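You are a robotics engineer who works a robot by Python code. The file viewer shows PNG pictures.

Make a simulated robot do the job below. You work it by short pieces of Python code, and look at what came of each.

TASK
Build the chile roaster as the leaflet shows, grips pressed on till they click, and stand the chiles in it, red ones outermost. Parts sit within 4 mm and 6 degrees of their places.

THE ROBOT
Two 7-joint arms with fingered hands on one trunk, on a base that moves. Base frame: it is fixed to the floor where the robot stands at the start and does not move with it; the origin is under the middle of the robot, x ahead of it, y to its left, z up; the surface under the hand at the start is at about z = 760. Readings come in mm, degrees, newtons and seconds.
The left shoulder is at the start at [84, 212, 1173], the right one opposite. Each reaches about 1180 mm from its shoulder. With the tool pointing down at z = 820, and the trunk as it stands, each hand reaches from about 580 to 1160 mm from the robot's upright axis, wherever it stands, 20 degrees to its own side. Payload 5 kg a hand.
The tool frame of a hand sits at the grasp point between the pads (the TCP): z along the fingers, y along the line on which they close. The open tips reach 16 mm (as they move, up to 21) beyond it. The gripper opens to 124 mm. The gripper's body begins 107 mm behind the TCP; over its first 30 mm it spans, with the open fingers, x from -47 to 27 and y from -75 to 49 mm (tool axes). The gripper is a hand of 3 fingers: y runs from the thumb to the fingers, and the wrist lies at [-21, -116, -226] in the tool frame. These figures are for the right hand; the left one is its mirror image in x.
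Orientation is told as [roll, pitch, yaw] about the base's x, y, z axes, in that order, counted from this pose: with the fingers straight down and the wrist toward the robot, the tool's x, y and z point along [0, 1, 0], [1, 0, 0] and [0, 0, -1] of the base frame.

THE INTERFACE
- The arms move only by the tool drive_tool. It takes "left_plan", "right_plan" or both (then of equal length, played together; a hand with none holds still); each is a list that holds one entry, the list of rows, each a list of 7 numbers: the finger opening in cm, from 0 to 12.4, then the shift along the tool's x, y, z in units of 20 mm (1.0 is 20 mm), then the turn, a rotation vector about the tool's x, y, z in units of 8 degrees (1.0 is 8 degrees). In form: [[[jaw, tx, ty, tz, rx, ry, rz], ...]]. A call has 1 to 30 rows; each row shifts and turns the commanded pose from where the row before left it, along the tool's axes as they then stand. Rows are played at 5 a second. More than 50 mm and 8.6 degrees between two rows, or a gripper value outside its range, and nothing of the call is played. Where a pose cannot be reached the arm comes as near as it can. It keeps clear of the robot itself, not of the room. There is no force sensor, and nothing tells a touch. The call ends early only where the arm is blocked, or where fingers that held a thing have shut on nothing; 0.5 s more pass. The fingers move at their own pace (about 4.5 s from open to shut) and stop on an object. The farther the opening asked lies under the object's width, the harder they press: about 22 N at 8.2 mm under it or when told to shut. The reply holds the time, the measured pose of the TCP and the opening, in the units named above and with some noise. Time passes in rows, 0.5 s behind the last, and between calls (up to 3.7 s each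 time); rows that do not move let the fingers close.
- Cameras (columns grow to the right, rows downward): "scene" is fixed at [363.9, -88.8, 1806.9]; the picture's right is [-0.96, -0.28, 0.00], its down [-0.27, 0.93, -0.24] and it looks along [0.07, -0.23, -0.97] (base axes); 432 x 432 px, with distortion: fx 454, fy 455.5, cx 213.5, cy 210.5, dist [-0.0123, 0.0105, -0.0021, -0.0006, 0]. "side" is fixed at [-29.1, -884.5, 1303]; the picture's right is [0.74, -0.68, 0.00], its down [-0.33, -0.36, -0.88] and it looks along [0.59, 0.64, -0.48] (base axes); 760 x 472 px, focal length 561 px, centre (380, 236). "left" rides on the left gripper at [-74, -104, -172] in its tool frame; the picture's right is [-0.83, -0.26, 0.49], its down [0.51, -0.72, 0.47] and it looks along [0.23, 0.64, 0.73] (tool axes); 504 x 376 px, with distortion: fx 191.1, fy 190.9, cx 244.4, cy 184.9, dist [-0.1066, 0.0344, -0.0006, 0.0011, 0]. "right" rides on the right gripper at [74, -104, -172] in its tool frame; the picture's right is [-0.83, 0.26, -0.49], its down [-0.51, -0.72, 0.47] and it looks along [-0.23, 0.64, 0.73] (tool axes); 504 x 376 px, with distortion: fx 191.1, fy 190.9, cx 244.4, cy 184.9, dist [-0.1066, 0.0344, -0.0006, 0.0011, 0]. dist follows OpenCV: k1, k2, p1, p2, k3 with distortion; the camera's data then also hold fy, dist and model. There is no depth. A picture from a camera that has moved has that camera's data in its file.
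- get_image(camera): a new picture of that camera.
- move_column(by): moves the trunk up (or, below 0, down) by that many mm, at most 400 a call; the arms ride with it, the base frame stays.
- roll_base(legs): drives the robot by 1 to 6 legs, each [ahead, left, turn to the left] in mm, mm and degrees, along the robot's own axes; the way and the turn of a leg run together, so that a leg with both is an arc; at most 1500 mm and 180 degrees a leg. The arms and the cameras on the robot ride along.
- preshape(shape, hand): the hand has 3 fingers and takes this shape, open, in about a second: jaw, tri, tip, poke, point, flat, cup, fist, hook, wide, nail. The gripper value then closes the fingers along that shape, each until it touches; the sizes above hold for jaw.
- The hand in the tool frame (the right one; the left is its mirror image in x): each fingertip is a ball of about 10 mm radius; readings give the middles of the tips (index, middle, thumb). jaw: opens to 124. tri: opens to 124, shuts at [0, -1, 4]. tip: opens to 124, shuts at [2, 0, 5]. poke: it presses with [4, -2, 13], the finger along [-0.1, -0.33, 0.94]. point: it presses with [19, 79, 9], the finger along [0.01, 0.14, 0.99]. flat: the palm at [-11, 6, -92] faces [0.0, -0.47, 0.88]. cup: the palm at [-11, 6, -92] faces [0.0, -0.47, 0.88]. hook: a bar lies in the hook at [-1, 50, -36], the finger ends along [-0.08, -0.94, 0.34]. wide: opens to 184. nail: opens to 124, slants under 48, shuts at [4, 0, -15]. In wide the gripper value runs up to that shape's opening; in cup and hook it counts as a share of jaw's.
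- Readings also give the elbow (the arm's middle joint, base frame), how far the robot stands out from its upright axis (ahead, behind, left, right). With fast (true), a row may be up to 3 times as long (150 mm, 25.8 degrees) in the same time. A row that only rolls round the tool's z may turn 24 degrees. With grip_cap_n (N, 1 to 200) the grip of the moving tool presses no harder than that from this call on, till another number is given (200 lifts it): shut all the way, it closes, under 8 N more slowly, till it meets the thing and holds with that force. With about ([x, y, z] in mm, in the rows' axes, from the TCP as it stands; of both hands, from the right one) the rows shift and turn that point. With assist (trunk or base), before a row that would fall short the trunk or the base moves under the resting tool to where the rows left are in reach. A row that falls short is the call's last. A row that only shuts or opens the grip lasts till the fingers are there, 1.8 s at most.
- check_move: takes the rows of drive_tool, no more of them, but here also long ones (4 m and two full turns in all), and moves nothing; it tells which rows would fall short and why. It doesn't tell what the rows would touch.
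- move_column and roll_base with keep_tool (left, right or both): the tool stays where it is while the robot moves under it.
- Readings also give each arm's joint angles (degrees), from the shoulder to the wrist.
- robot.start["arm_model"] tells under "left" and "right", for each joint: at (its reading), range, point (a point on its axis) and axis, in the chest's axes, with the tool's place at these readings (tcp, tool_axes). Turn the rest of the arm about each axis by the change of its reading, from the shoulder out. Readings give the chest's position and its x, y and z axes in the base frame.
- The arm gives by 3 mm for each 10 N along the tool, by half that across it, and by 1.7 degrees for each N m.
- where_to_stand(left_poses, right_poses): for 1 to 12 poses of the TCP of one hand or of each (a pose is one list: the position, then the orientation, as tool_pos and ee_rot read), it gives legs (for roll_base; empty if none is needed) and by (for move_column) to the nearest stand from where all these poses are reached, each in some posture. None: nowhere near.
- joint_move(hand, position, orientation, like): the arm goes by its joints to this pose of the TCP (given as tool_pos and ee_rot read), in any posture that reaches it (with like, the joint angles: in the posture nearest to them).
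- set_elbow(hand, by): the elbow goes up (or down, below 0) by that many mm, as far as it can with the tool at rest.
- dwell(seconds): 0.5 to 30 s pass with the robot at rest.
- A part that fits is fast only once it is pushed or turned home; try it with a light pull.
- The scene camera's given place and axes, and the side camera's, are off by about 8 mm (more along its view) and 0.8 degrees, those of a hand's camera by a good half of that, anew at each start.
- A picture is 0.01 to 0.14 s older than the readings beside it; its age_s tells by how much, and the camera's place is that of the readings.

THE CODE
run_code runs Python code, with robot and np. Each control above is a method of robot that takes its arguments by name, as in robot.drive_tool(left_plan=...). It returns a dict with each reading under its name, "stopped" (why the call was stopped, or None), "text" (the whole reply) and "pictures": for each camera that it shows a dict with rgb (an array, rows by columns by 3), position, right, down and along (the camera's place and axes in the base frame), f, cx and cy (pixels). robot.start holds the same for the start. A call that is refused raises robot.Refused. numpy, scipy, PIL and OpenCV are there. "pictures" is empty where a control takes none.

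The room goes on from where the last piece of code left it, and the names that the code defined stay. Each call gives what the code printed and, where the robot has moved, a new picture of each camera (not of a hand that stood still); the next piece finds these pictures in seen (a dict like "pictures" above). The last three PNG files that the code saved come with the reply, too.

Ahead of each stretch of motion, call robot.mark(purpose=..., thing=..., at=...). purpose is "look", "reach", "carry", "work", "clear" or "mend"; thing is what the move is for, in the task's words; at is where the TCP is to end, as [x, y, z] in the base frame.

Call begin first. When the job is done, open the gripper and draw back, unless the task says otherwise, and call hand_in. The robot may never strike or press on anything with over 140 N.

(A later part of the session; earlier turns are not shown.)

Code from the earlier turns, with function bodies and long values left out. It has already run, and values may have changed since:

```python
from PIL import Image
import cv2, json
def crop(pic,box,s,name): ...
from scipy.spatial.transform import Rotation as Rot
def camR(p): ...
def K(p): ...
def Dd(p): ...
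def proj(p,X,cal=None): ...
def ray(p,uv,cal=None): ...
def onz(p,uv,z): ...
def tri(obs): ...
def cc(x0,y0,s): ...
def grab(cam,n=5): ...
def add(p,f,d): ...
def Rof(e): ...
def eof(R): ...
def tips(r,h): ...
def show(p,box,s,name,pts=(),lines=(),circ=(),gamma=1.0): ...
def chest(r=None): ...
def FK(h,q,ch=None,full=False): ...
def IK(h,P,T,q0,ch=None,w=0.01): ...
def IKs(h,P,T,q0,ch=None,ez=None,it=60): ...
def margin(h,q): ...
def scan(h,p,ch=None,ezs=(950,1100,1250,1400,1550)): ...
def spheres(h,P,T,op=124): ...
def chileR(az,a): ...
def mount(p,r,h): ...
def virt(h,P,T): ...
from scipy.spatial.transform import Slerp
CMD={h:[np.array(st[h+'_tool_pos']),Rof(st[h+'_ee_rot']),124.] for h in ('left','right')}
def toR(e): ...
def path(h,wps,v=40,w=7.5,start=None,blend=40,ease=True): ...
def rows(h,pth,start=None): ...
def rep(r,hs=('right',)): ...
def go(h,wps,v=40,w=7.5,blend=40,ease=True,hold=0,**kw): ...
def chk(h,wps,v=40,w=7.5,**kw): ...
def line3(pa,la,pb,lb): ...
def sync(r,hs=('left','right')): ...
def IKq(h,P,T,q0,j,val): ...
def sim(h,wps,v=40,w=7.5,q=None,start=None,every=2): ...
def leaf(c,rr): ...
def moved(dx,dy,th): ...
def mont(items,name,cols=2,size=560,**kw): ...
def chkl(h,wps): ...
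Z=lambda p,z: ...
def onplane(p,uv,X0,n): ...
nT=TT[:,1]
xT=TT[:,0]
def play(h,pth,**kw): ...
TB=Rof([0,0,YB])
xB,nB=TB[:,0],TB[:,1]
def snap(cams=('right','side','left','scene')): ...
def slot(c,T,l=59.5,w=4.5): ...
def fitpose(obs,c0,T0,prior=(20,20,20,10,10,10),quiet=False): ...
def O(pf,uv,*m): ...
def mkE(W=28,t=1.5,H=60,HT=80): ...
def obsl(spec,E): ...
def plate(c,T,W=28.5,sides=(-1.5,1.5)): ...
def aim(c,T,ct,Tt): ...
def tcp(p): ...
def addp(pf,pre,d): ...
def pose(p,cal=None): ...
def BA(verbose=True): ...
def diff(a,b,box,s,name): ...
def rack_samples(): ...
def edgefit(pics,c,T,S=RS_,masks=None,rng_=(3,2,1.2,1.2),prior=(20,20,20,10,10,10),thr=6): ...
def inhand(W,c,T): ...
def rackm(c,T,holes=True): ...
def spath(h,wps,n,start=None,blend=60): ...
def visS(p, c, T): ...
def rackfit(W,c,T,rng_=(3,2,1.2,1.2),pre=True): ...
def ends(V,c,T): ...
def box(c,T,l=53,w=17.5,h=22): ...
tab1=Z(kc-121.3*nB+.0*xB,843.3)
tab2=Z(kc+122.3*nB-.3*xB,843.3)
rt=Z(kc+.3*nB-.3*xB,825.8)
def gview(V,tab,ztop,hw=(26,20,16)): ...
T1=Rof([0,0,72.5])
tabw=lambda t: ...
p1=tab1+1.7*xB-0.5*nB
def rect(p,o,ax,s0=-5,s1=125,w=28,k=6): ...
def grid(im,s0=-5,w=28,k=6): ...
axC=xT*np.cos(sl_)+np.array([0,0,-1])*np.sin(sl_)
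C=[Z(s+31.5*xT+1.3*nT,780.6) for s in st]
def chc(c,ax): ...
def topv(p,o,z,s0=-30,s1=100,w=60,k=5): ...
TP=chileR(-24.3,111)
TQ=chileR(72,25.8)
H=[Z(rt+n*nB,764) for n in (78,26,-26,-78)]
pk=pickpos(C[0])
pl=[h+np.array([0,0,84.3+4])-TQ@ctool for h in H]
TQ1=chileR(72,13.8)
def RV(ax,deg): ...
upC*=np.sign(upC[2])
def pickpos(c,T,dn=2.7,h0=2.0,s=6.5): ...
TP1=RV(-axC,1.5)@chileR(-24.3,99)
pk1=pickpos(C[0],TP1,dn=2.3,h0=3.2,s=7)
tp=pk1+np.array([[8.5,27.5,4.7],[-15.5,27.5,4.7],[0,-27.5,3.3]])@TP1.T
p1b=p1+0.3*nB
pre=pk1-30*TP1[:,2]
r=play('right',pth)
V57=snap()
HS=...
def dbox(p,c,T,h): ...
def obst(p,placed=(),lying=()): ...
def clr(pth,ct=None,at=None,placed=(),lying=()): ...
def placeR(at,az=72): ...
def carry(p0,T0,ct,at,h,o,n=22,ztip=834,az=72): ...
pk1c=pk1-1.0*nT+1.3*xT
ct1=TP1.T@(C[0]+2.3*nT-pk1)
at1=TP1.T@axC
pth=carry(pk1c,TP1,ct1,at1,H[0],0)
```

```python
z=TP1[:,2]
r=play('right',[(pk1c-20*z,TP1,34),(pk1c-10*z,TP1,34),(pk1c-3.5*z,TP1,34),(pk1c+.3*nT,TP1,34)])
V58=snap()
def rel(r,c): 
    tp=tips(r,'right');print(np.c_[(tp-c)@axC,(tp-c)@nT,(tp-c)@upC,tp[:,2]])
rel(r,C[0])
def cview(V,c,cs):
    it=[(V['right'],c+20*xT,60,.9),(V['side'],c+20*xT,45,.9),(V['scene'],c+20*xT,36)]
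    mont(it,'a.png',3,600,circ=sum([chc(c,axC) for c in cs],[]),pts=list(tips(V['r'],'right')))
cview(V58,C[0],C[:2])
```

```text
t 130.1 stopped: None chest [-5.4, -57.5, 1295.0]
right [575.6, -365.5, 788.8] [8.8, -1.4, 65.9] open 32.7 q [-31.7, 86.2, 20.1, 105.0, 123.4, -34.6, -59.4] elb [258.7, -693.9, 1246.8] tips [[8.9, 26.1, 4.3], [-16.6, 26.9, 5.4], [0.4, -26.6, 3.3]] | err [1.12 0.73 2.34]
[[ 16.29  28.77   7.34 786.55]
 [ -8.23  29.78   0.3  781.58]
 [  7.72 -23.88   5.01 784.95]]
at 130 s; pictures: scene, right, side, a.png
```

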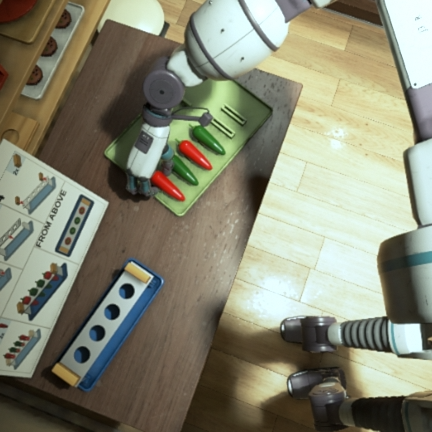

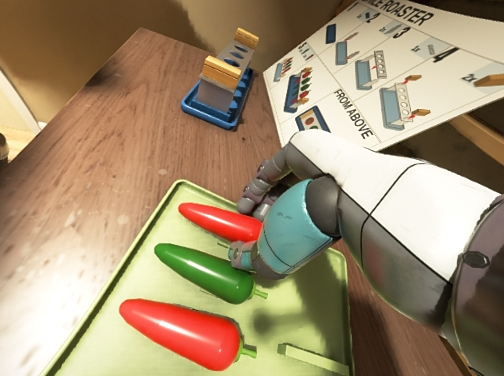

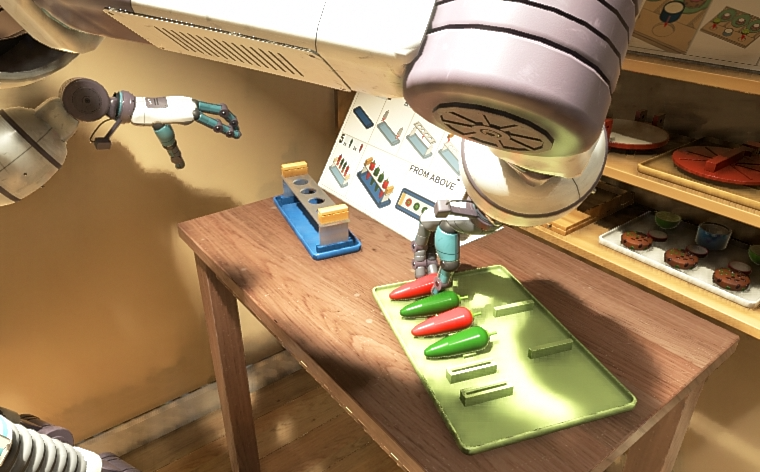

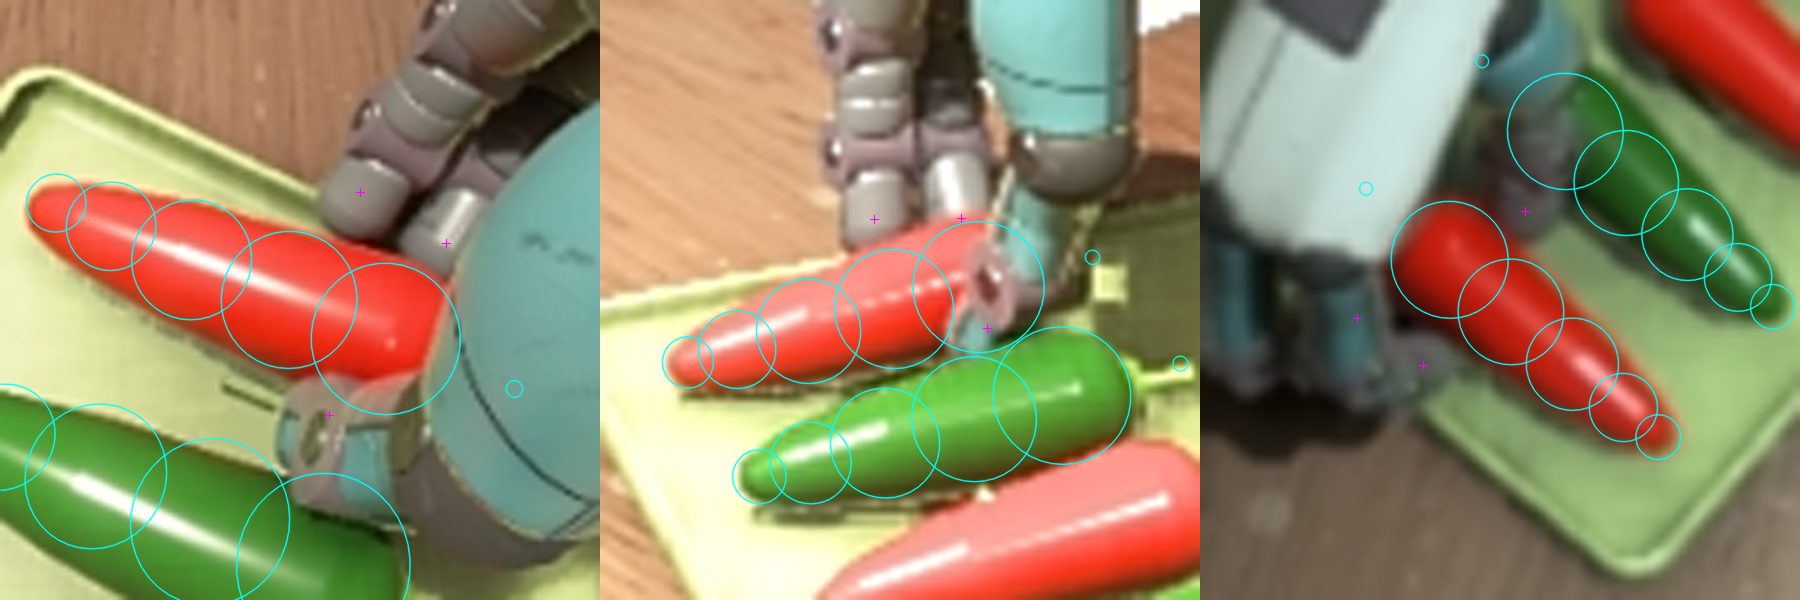

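```python
pk1d=pk1c+.3*nT-[0,0,1.7]
r=play('right',[(pk1d,TP1,31),(pk1d,TP1,0)],grip_cap_n=9)
V59=snap()
rel(r,C[0]);cview(V59,C[0],C[:2])
```

```text
t 131.4 stopped: None chest [-5.2, -57.5, 1294.8]
right [575.1, -366.5, 787.9] [8.7, -1.4, 66.0] open 29.0 q [-31.7, 86.5, 19.7, 104.9, 123.8, -34.3, -59.8] elb [264.9, -696.0, 1248.3] tips [[9.2, 21.2, 4.7], [-15.4, 22.9, 3.8], [0.1, -26.7, 3.8]] | err [ 0.62 -0.27  3.14]
[[ 16.82  22.74   5.99 785.16]
 [ -7.3   24.64   1.17 782.38]
 [  7.61 -25.08   3.56 783.51]]
at 131 s; pictures: scene, right, side, a.png
```

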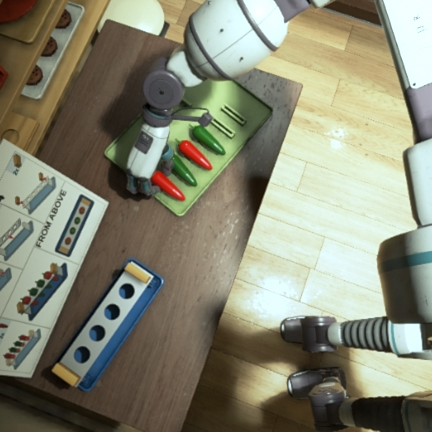

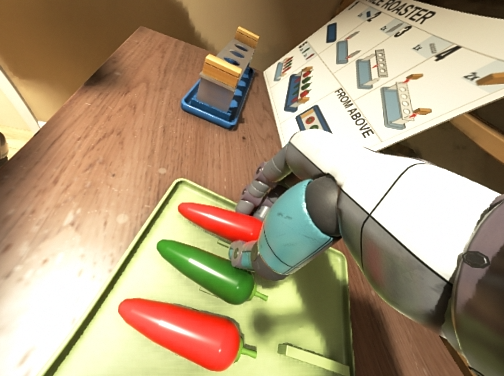

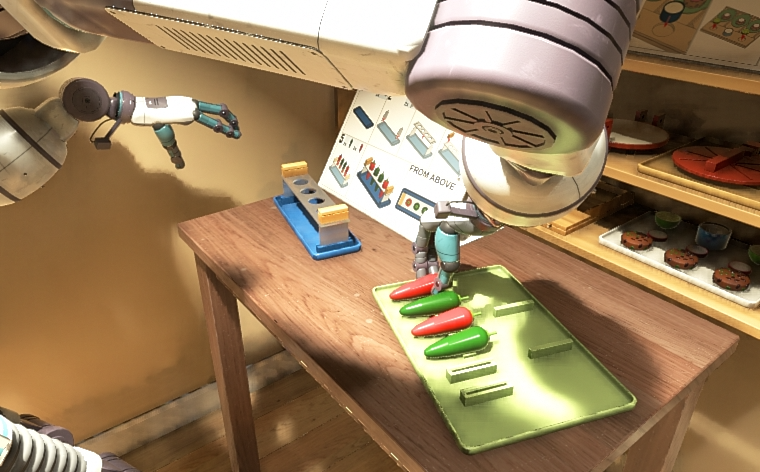

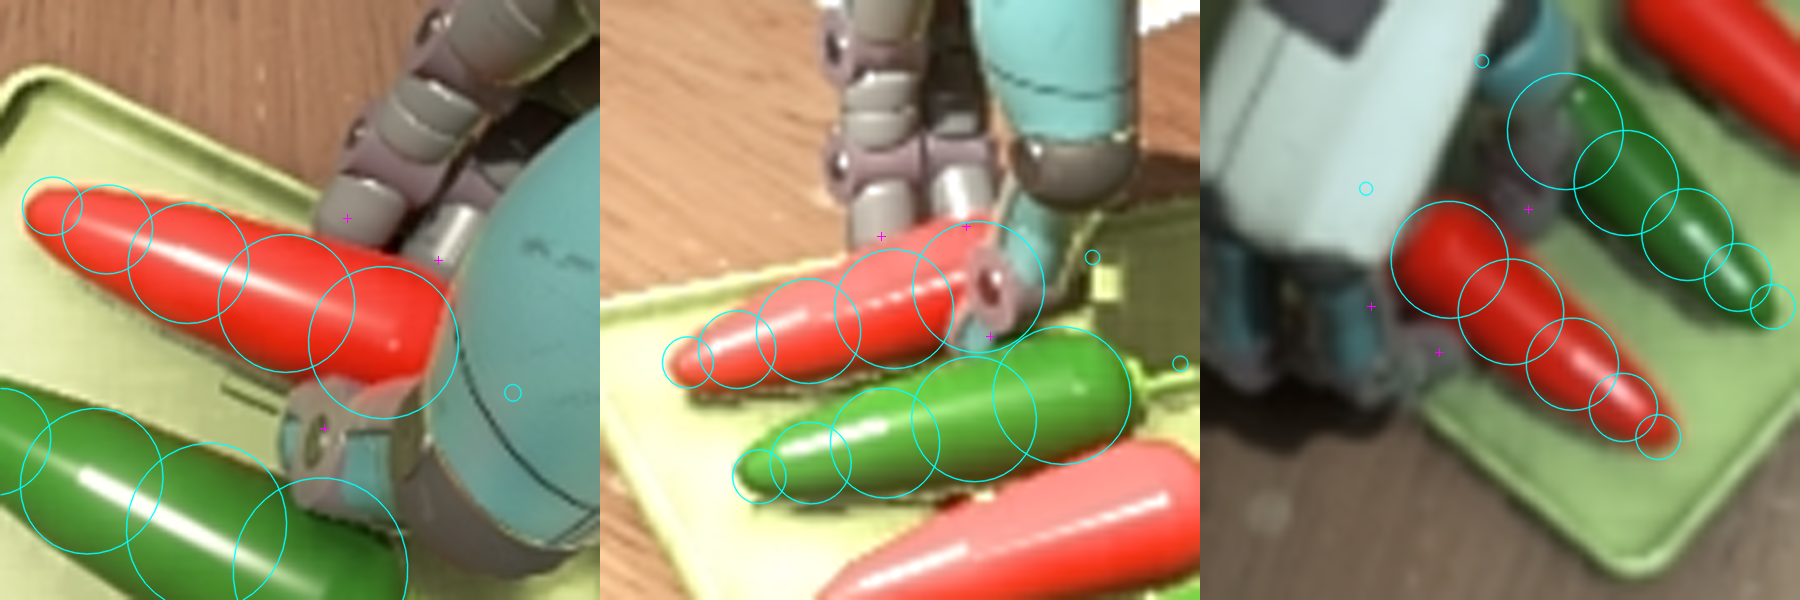

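```python
robot.mark(purpose='carry',thing='first red chile to the far outer hole',at=[float(x) for x in pl[0]])
r=play('right',[(pk1d+[0,0,dz],TP1,0) for dz in (6,16,30,40)])
V60=snap()
def inhand(V,ct,at):
    p=np.array(V['r']['right_tool_pos']);T=Rof(V['r']['right_ee_rot']);return p+T@ct,T@at
def hview(V,ct,at,cams=('right','side','scene'),hws=(60,45,36),name='a.png',g=.9,**kw):
    c,a=inhand(V,ct,at)
    return mont([(V[k],c+30*a,h,g) for k,h in zip(cams,hws)],name,min(3,len(cams)) if len(cams)!=4 else 2,600 if len(cams)==3 else 720,circ=chc(c,a),**kw)
p=np.array(V59['r']['right_tool_pos']);T=Rof(V59['r']['right_ee_rot'])
ct1=T.T@(C[0]+0.5*nT-p);at1=T.T@axC;print(ct1,at1)
hview(V60,ct1,at1)
Image.fromarray(np.hstack([show(V['right'],(165,180,285,280),7,None) for V in (V59,V60)])).save('b.png')
```

```text
t 132.7 stopped: None chest [-4.9, -57.9, 1294.8]
right [574.5, -366.7, 826.4] [8.7, -1.6, 66.0] open 29.1 q [-32.0, 80.5, 28.3, 107.8, 114.9, -42.1, -52.0] elb [225.0, -702.0, 1223.3] tips [[9.2, 21.2, 4.7], [-15.4, 22.9, 3.8], [0.1, -26.7, 3.8]] | err [ 0.02 -0.47  1.64]
[-8.36 -1.24  6.08] [0.97 0.   0.23]
at 133 s; pictures: scene, right, side, a.png, b.png
```

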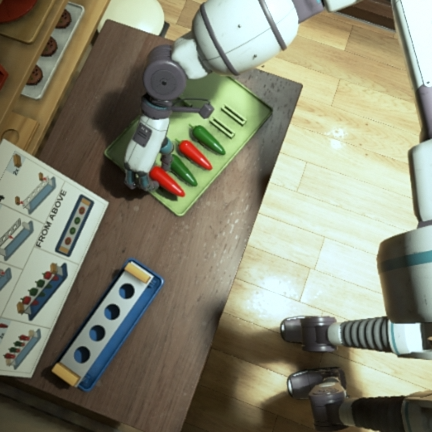

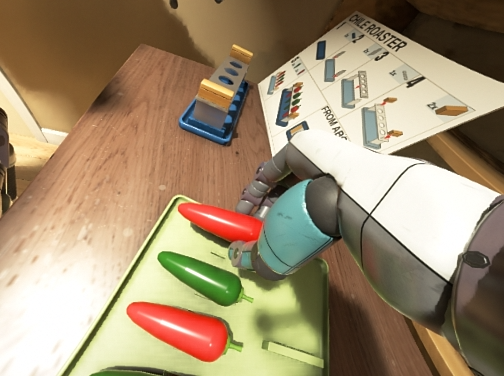

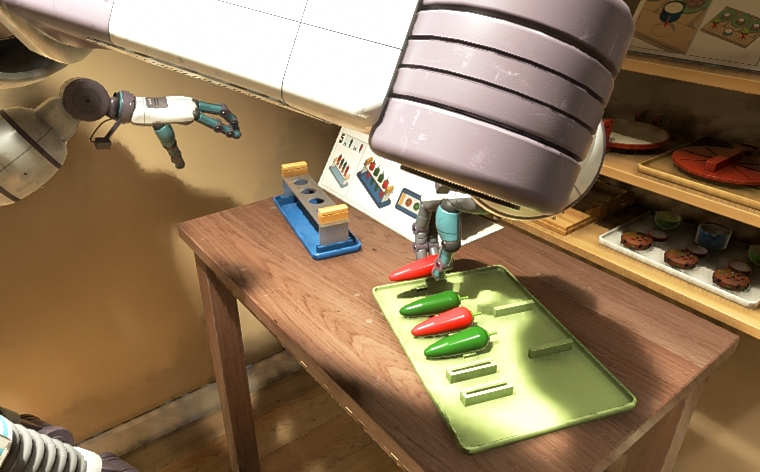

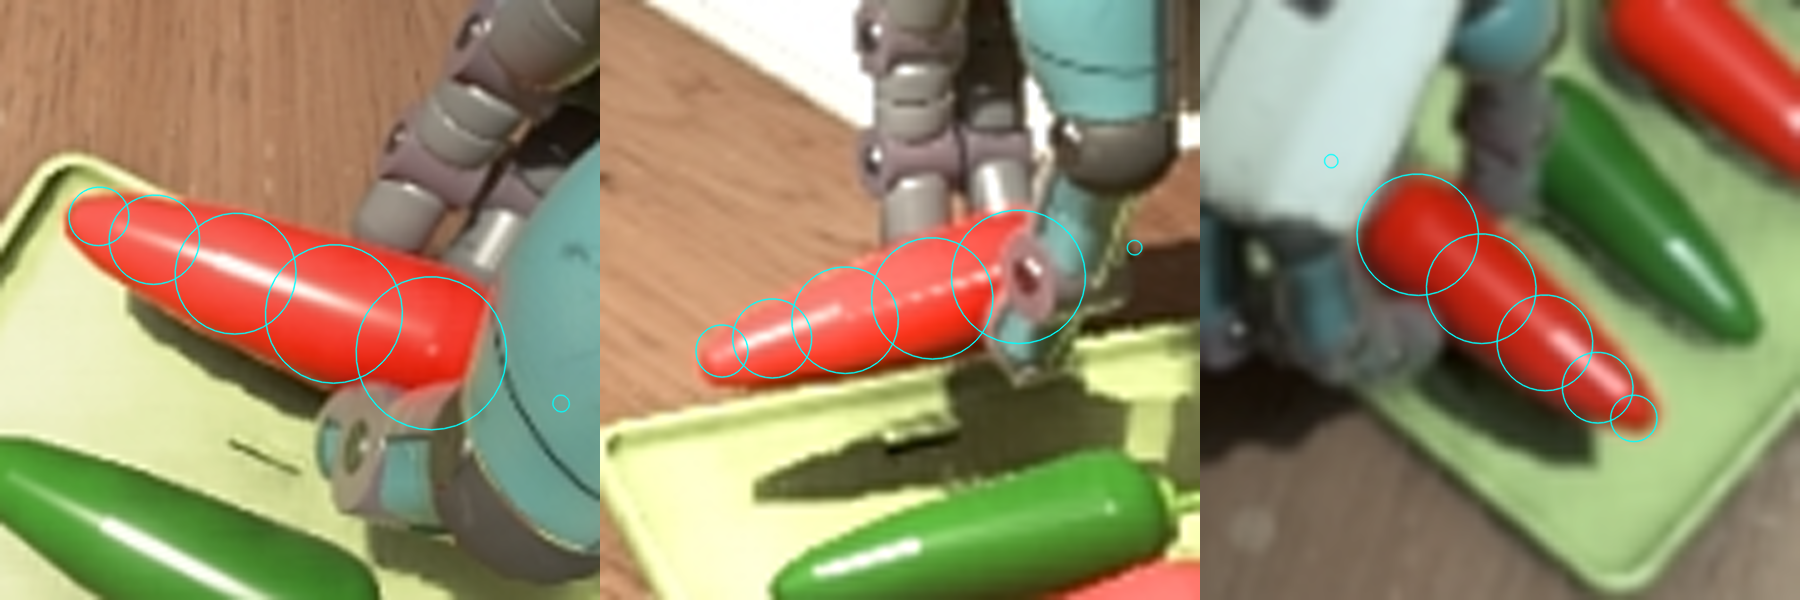

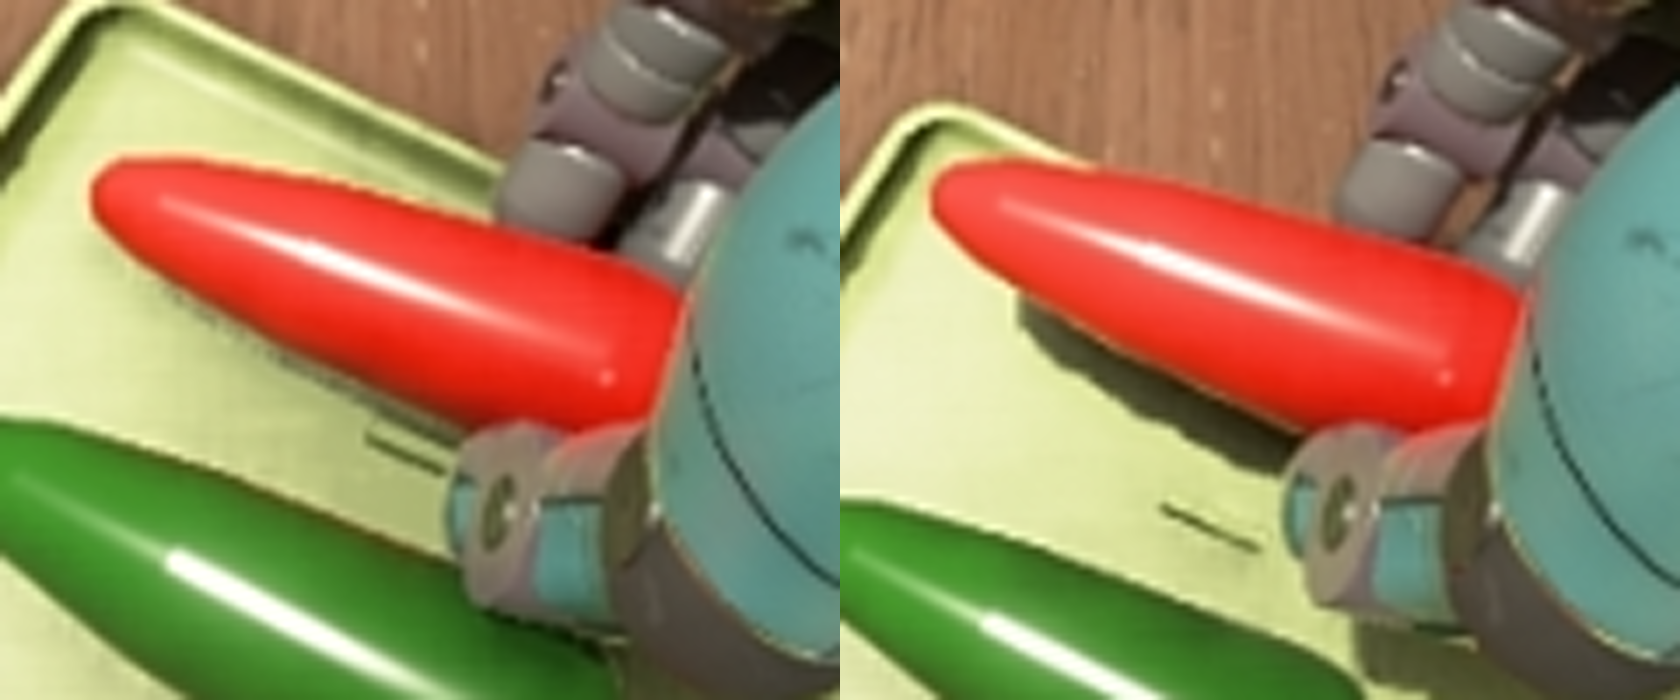

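```python
def carry2(ct,at,h,n=21,ztip=836,az=72,zmid=950,up=30):
    p0,T0,o=CMD['right']
    Tq=placeR(at,az);pe=Z(h,ztip+84.3)-Tq@ct
    sl=Slerp([0,1],Rot.from_matrix([T0,Tq]))
    fr=min(.75,((tab1-p0)@nB-25)/((pe-p0)@nB))
    wps=[(Z(p0+fr*(pe-p0),zmid),sl(min(fr+.12,.85)).as_matrix(),o),(Z(pe-10*nB,pe[2]+up),Tq,o),(pe,Tq,o)]
    return spath('right',wps,n,blend=25)
ct1=np.array([-8.2,-1.2,6.0]);at1=np.array([.972,-.01,.235]);at1/=np.linalg.norm(at1)
pth=carry2(ct1,at1,H[0])
clr(pth,ct1,at1,lying=C[1:])
tx=robot.check_move(right_plan=rows('right',pth+[(pth[-1][0]-[0,0,68],pth[-1][1],0)]))['text'];print(tx)
tx2=robot.check_move(right_plan=rows('right',pth))['text'];print(tx2)
if tx.startswith('every') and tx2.startswith('every'):
    r=play('right',pth)
    V61=snap()
    hview(V61,ct1,at1,('right','left','side','scene'),(75,50,45,40),lines=rackm(rt,TB))
```

```text
0 [ 575. -363.  827.] hand 25 chile#2  chile 33 chile
 1 [ 575. -353.  833.] hand 36 chile#2  chile 44 table  step 12 3.6
 2 [ 577. -338.  844.] hand 52 chile#2  chile 52 table  step 18 5.6
 3 [ 578. -319.  857.] hand 71 chile#5  chile 61 table  step 23 7.2
 4 [ 580. -301.  869.] hand 86 table#2  chile 68 table  step 22 6.8
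 5 [ 581. -281.  882.] hand 92 grip#0  chile 76 table  step 23 7.2
 6 [ 583. -262.  895.] hand 81 grip#0  chile 84 table  step 23 7.2
 7 [ 584. -244.  908.] hand 75 grip#0  chile 76 grip  step 22 6.8
 8 [ 585. -224.  921.] hand 74 grip#0  chile 64 grip  step 23 7.2
 9 [ 587. -206.  933.] hand 79 grip#0  chile 54 grip  step 22 6.8
10 [ 588. -186.  945.] hand 87 grip#0  chile 45 grip  step 24 7.2
11 [ 590. -162.  949.] hand 89 grip#2  chile 33 grip  step 25 6.8
12 [ 592. -132.  949.] hand 86 grip#2  chile 28 grip  step 30 7.2
13 [ 594. -103.  948.] hand 90 grip#2  chile 38 grip  step 28 6.8
14 [596. -73. 947.] hand 96 grip#5  chile 45 rack  step 30 7.2
15 [598. -43. 946.] hand 101 grip#13  chile 43 rack  step 30 7.2
16 [600. -15. 945.] hand 80 grip#13  chile 41 rack  step 28 6.8
17 [602.  15. 944.] hand 68 grip#13  chile 40 rack  step 30 7.1
18 [604.  32. 933.] hand 63 grip#13  chile 30 rack  step 21 3.5
19 [605.  40. 919.] hand 56 grip#13  chile 16 rack  step 16 0.7
20 [606.  41. 914.] hand 54 grip#13  chile 10 rack  step 6 0.0
every row is in reach
right fingertips at the last pose, as now bent (base frame): [[588.0, 51.0, 838.0], [587.0, 56.0, 862.0], [633.0, 36.0, 846.0]]
every row is in reach
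right fingertips at the last pose, as now bent (base frame): [[587.0, 50.0, 906.0], [587.0, 56.0, 930.0], [633.0, 36.0, 914.0]]
t 137.2 stopped: None chest [-4.3, -57.3, 1293.9]
right [606.6, 40.1, 914.2] [-76.8, -0.5, 161.8] open 28.0 q [37.8, 41.1, -20.5, 101.4, 118.9, -68.1, -156.9] elb [315.5, -490.6, 936.9] tips [[7.2, 22.7, 4.9], [-15.4, 22.9, 3.8], [0.1, -26.7, 3.8]] | err [ 0.54 -1.32  0.45]
at 137 s; pictures: scene, right, side, a.png
```

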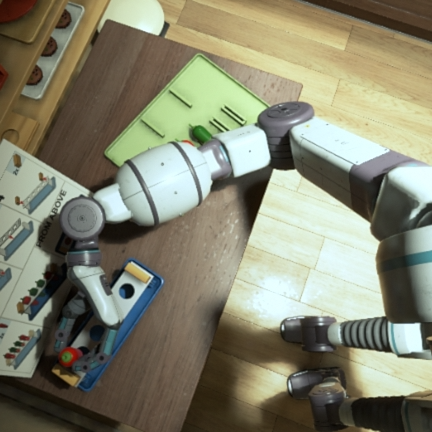

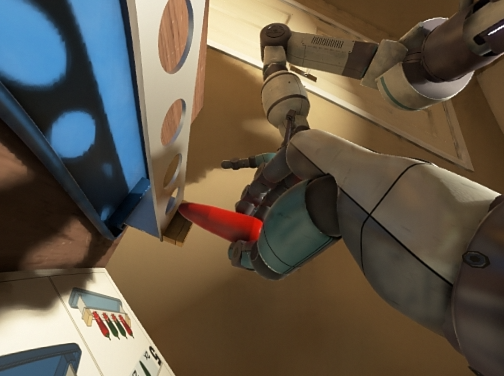

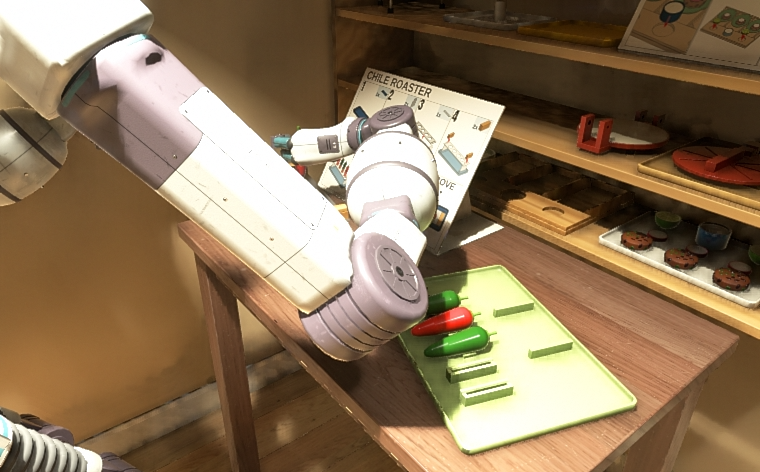

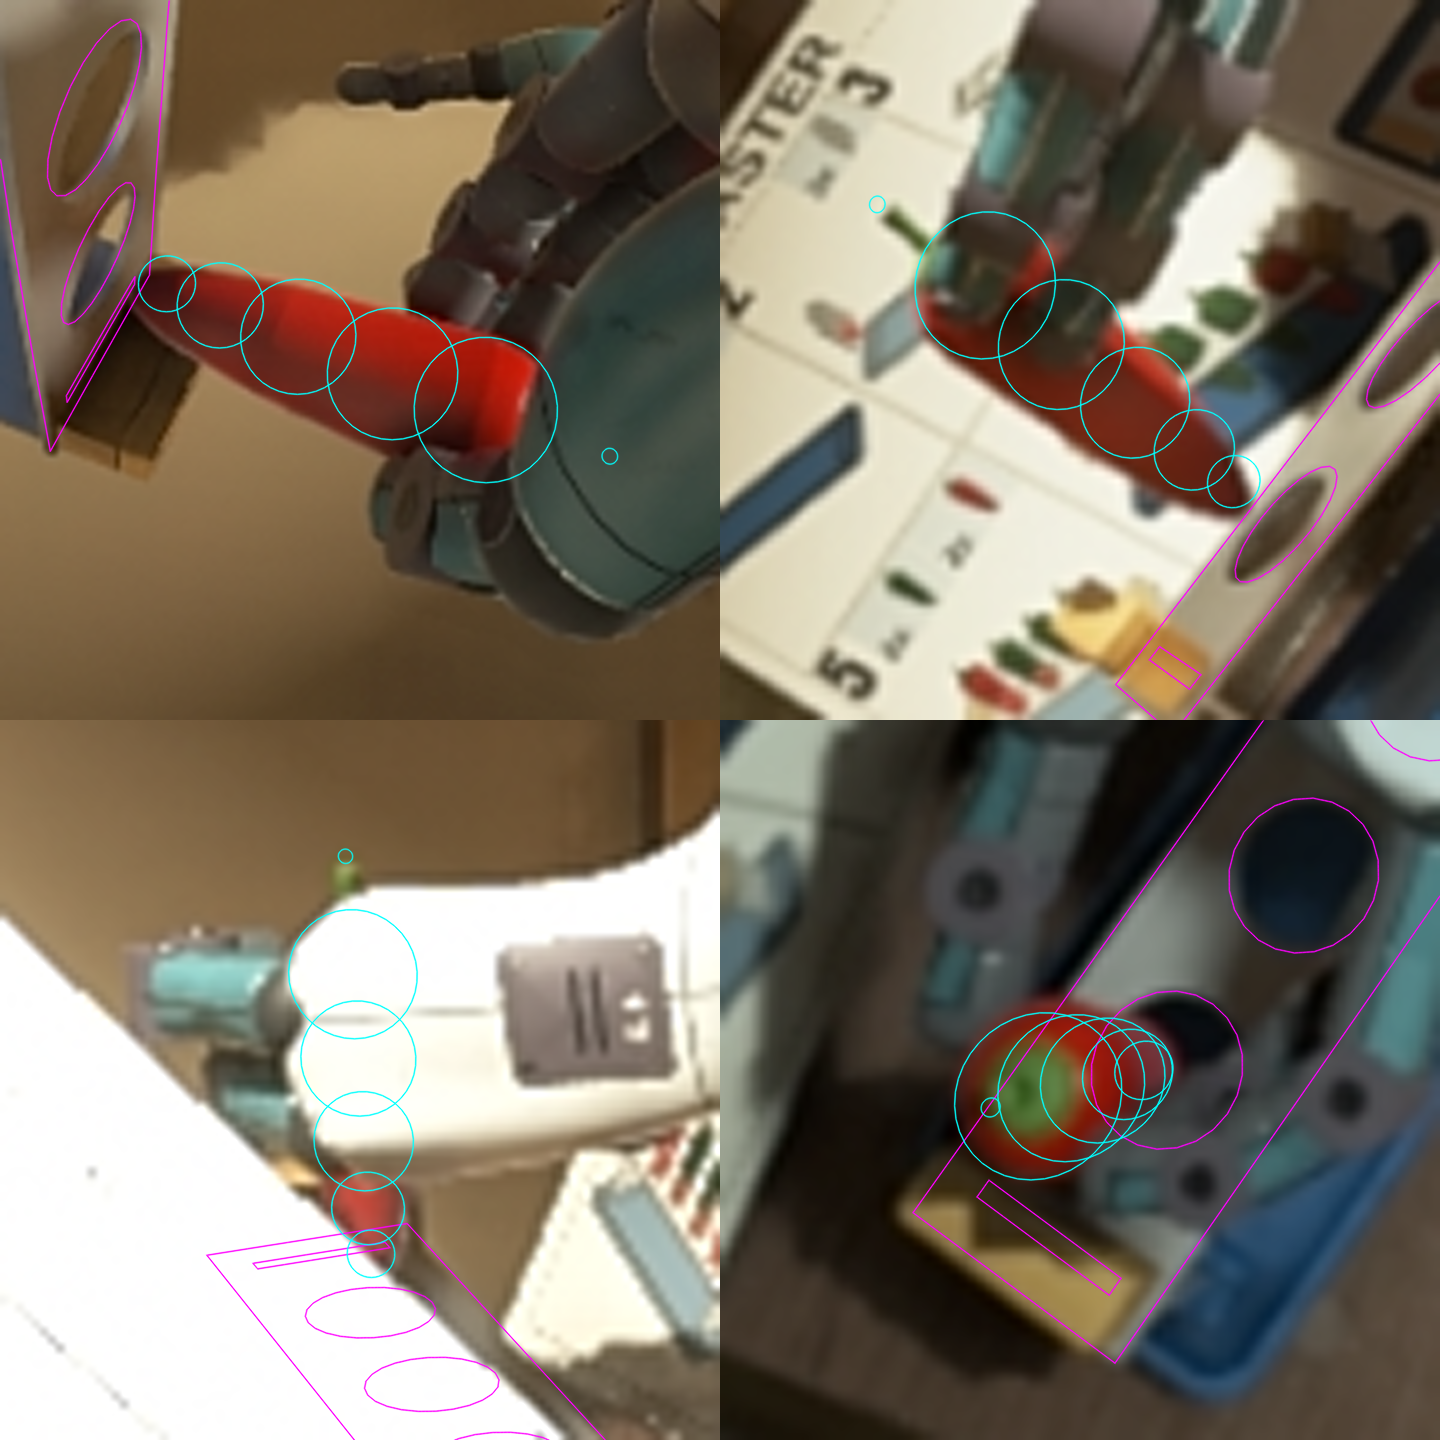

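```python
DN=np.array([0,0,-1.])
def vrect(p,o,z0=760,z1=960,w=32,k=5):
    """upright plane through the point o, square to the view; returns the image and the horizontal axis"""
    t,R=pose(p);d=Z(o,0)-Z(t,0);d/=np.linalg.norm(d);b=np.array([d[1],-d[0],0])
    W,S=np.meshgrid(np.arange(-w,w,1/k),np.arange(z1,z0,-1/k))
    X=Z(o,0)+W[...,None]*b+S[...,None]*np.array([0,0,1.])
    uv=proj(p,X.reshape(-1,3)).reshape(*S.shape,2).astype(np.float32)
    return cv2.remap(p['rgb'],uv[...,0],uv[...,1],cv2.INTER_CUBIC),b
def vview(items,z0,z1,name='a.png',w=32,k=7,g=.65):
    ims=[]
    for p,o in items:
        im,b=vrect(p,o,z0,z1,w,k);im=(255*(im/255.)**g).astype(np.uint8)
        print(p['cam'],'right of picture = %.2f xB %+.2f nB'%(b@xB,b@nB))
        ov=im.copy()
        for y in (-20,-10,0,10,20): cv2.line(ov,(int((y+w)*k),0),(int((y+w)*k),im.shape[0]),(0,255,255) if y else (255,255,0),1)
        for z in range(760,1000,10):
            if z0<z<z1: cv2.line(ov,(0,int((z1-z)*k)),(im.shape[1],int((z1-z)*k)),(0,255,255),1);cv2.putText(ov,str(z),(2,int((z1-z)*k)-2),0,.45,(255,255,0),1)
        ims.append(cv2.addWeighted(im,.45,ov,.55,0))
    Image.fromarray(np.hstack(ims)).save(name)
vview([(V61[c],H[0]) for c in ('left','right','side')],810,965)
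F=mont([(V61['scene'],Z(H[0],920),18,.7)],'b.png',1,600,pts=[Z(H[0],z) for z in (825.8,920,937,950)],lines=rackm(rt,TB))
```

```text
left right of picture = 0.13 xB -0.99 nB
right right of picture = -0.89 xB +0.46 nB
side right of picture = -0.96 xB -0.28 nB
at 137 s; pictures: a.png, b.png
```

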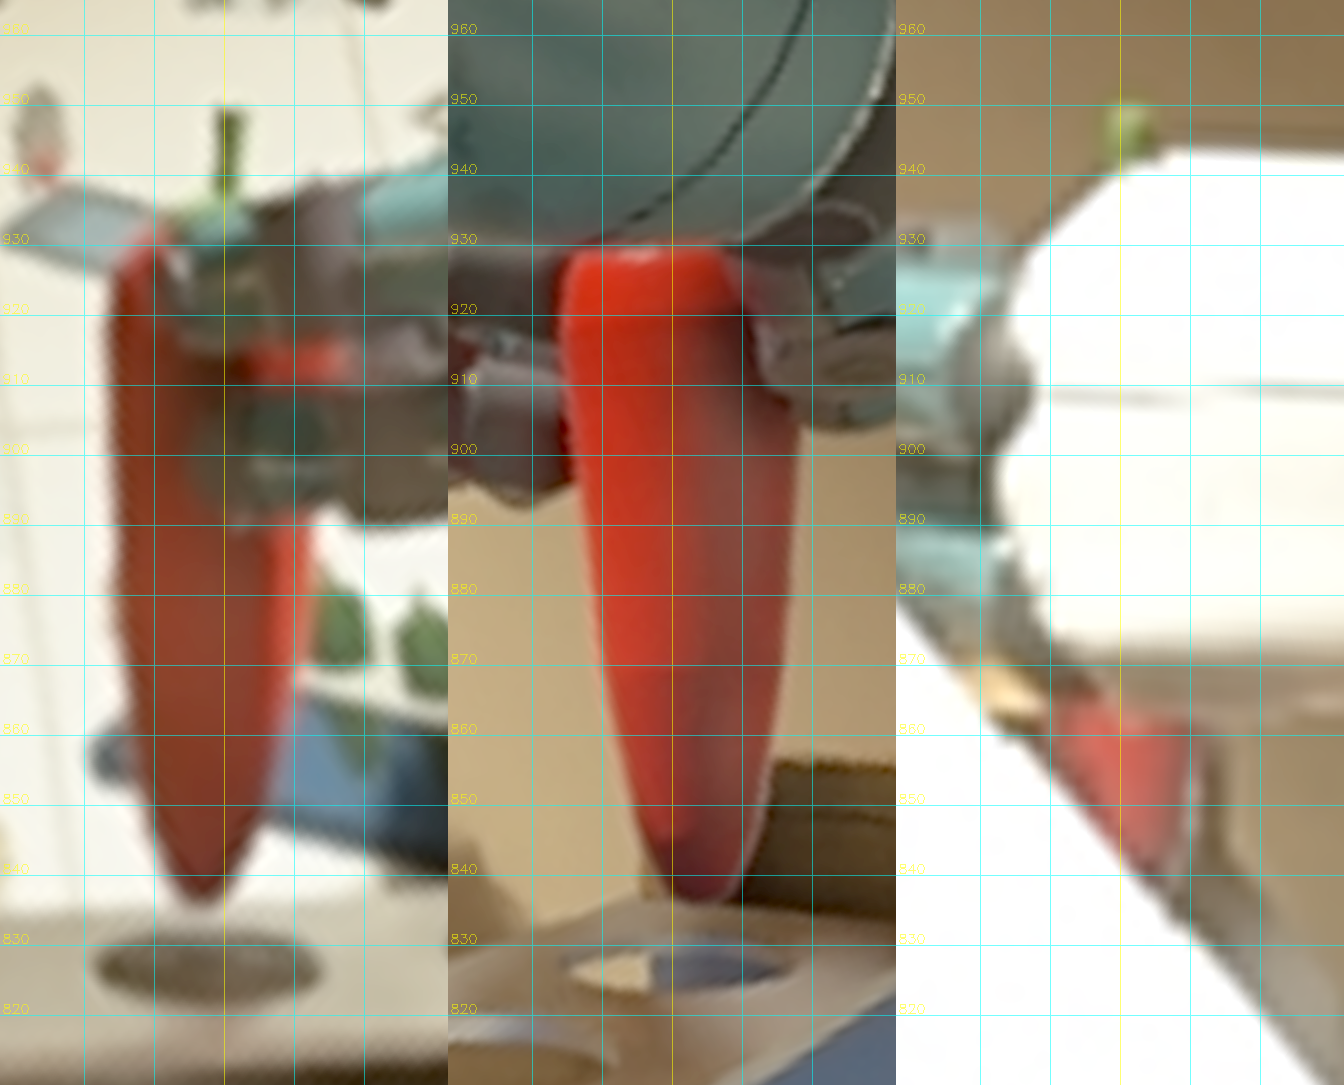

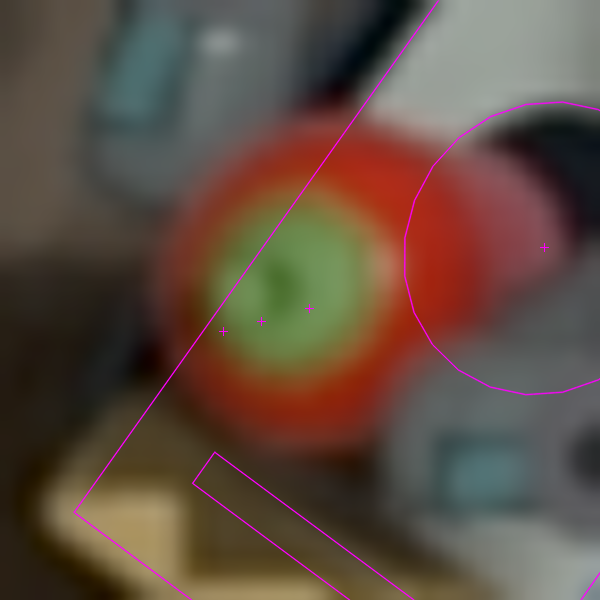

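```python
def fixpose(tip,a,tipto):
    a=a/np.linalg.norm(a);v=np.cross(a,DN);dR=Rot.from_rotvec(v).as_matrix()
    return tipto+dR@(CMD['right'][0]-tip),dR@CMD['right'][1]
pe,Te=fixpose(Z(H[0]+1.0*nB-3.4*xB,835),DN+.035*nB-.025*xB,Z(H[0],773))
pth=[(pe+[0,0,dz],Te,0) for dz in (56,43,28,15,5,0)]
clr(pth,lying=C[1:])
r=play('right',pth)
V62=snap()
vview([(V62[c],H[0]) for c in ('left','right','side')],750,900)
F=mont([(V62['scene'],Z(H[0],860),18,.7)],'b.png',1,600,pts=[Z(H[0],z) for z in (825.8,856,874,887)],lines=rackm(rt,TB))
```

```text
0 [605.  44. 908.] hand 51 grip#13
 1 [605.  44. 895.] hand 44 grip#0  step 13 0.0
 2 [605.  44. 880.] hand 35 grip#0  step 15 0.0
 3 [605.  44. 867.] hand 23 rack#0  step 13 0.0
 4 [605.  44. 857.] hand 13 rack#0  step 10 0.0
 5 [605.  44. 852.] hand 8 rack#0  step 5 0.0
t 138.8 stopped: None chest [-4.4, -57.4, 1294.1]
right [604.7, 44.0, 852.8] [-74.8, -1.8, 161.8] open 28.0 q [36.8, 39.1, -22.6, 96.2, 117.9, -68.9, -160.7] elb [308.4, -475.3, 928.6] tips [[7.2, 22.7, 4.9], [-15.4, 22.9, 3.8], [0.1, -26.7, 3.8]] | err [-0.55  0.47  0.7 ]
left right of picture = 0.13 xB -0.99 nB
right right of picture = -0.89 xB +0.45 nB
side right of picture = -0.96 xB -0.28 nB
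at 139 s; pictures: scene, right, side, a.png, b.png
```

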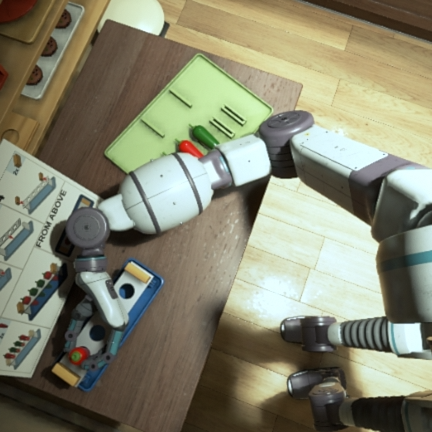

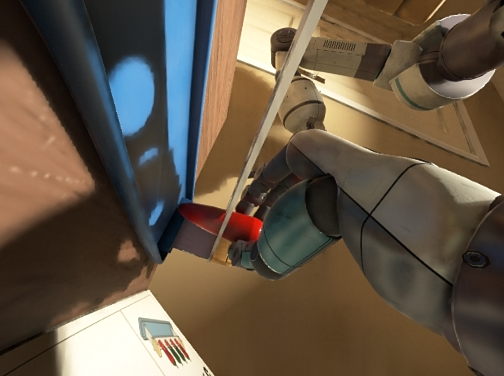

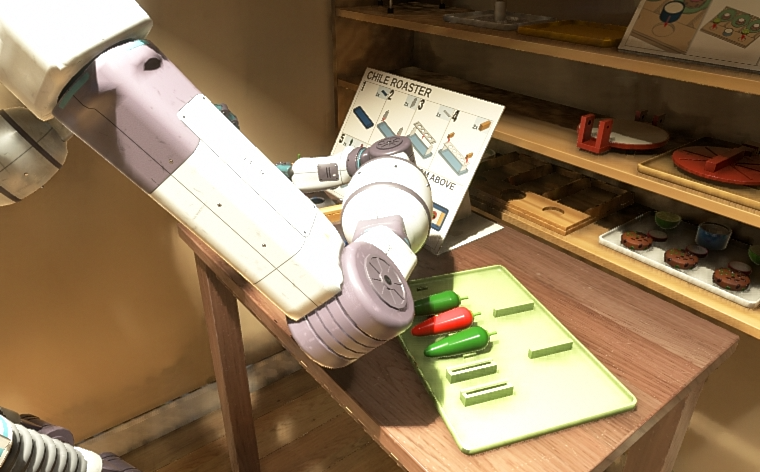

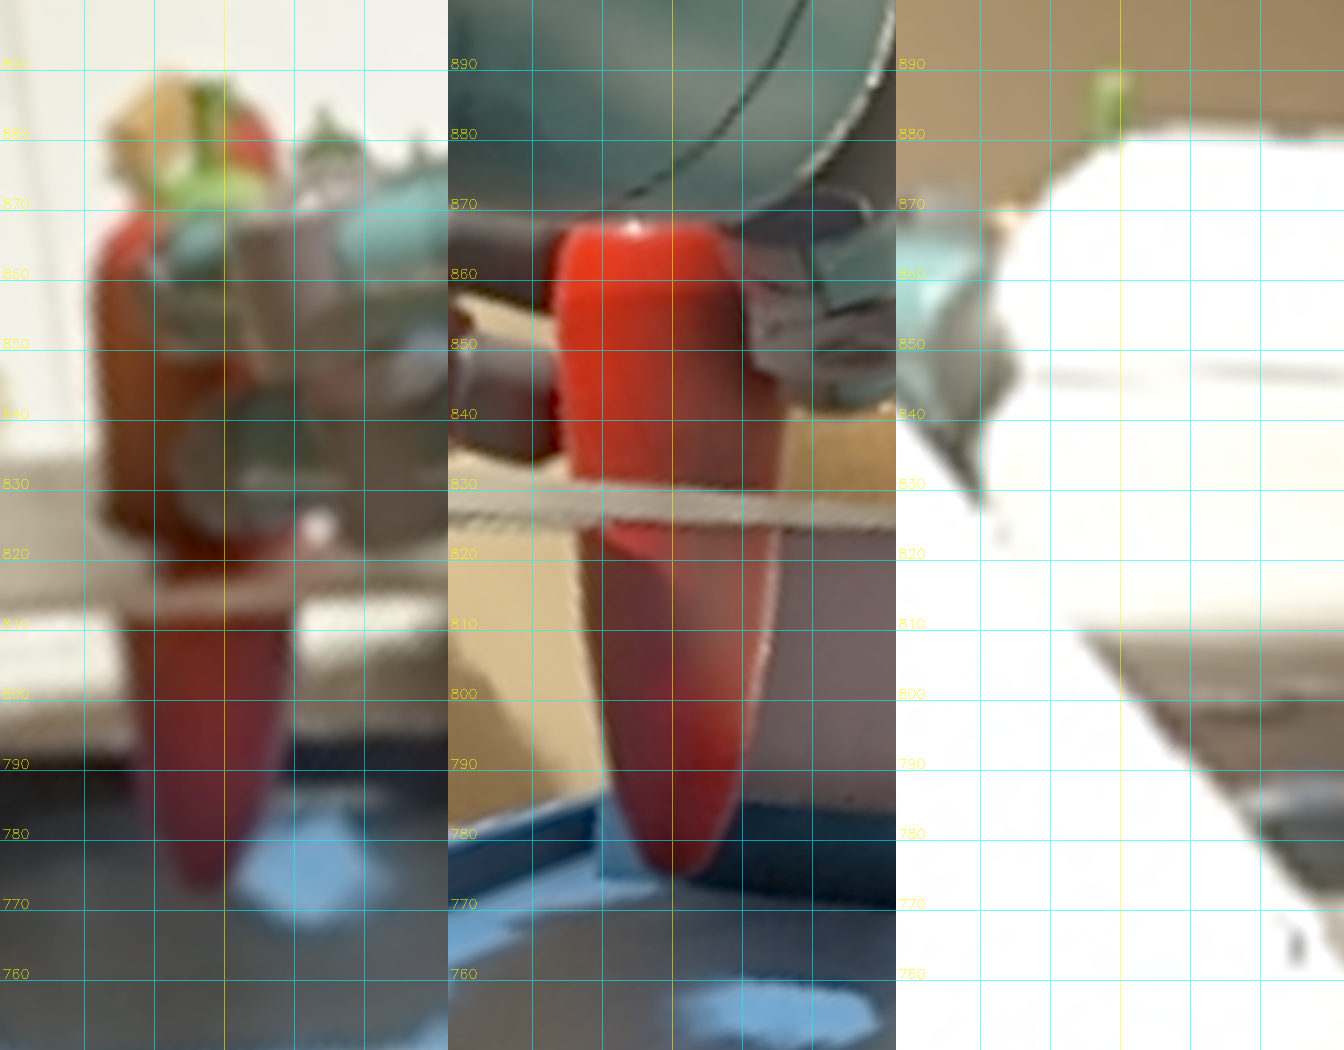

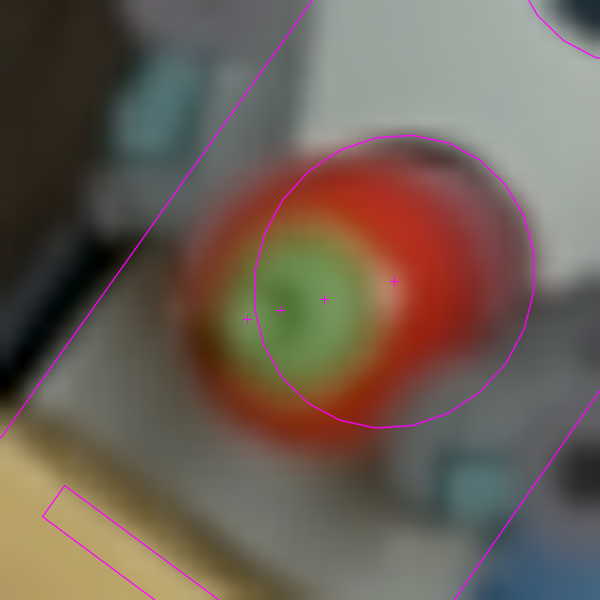

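```python
pe2=pe-[0,0,5.5]-.4*nB
r=play('right',[(pe2+[0,0,2],Te,0),(pe2,Te,0)])
robot.mark(purpose='clear',thing='first red chile',at=[float(x) for x in pe2-45*nB+[0,0,30]])
r=play('right',[(pe2,Te,40)])
V63=snap()
vview([(V63[c],H[0]) for c in ('left','right')],750,900,name='b.png',k=6)
def lview(items,c,ax,name='a.png'):
    ims=[]
    for p in items:
        a,b=rect(p,c-30*ax,ax);print(p['cam'],'down in picture = %.2f nT %+.2f up'%(b@nT,b[2]));ims.append(cv2.addWeighted(a,.4,grid(a),.6,0))
    Image.fromarray(np.vstack(ims)).save(name)
lview([V60['right'],V60['side'],V60['scene']],C[1],axC)
```

```text
t 139.5 stopped: None chest [-4.5, -57.3, 1294.1]
right [604.6, 43.0, 848.7] [-74.8, -1.8, 161.7] open 28.0 q [36.7, 38.8, -22.7, 95.7, 117.8, -69.0, -161.1] elb [308.3, -475.3, 923.3] tips [[7.2, 22.7, 4.9], [-15.4, 22.9, 3.8], [0.1, -26.7, 3.8]] | err [-0.52 -0.15  2.1 ]
t 140.7 stopped: None chest [-4.5, -57.4, 1294.1]
right [604.6, 43.0, 849.0] [-74.8, -1.8, 161.7] open 38.7 q [36.7, 38.9, -22.7, 95.8, 117.8, -69.0, -161.0] elb [308.3, -475.3, 923.3] tips [[9.1, 28.6, 5.6], [-16.5, 28.6, 5.8], [-0.4, -32.2, 3.7]] | err [-0.52 -0.15  2.4 ]
left right of picture = 0.13 xB -0.99 nB
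right right of picture = -0.89 xB +0.45 nB
right down in picture = -0.97 nT -0.22 up
side down in picture = -0.63 nT -0.77 up
scene down in picture = -0.98 nT +0.20 up
at 141 s; pictures: scene, right, side, b.png, a.png
```

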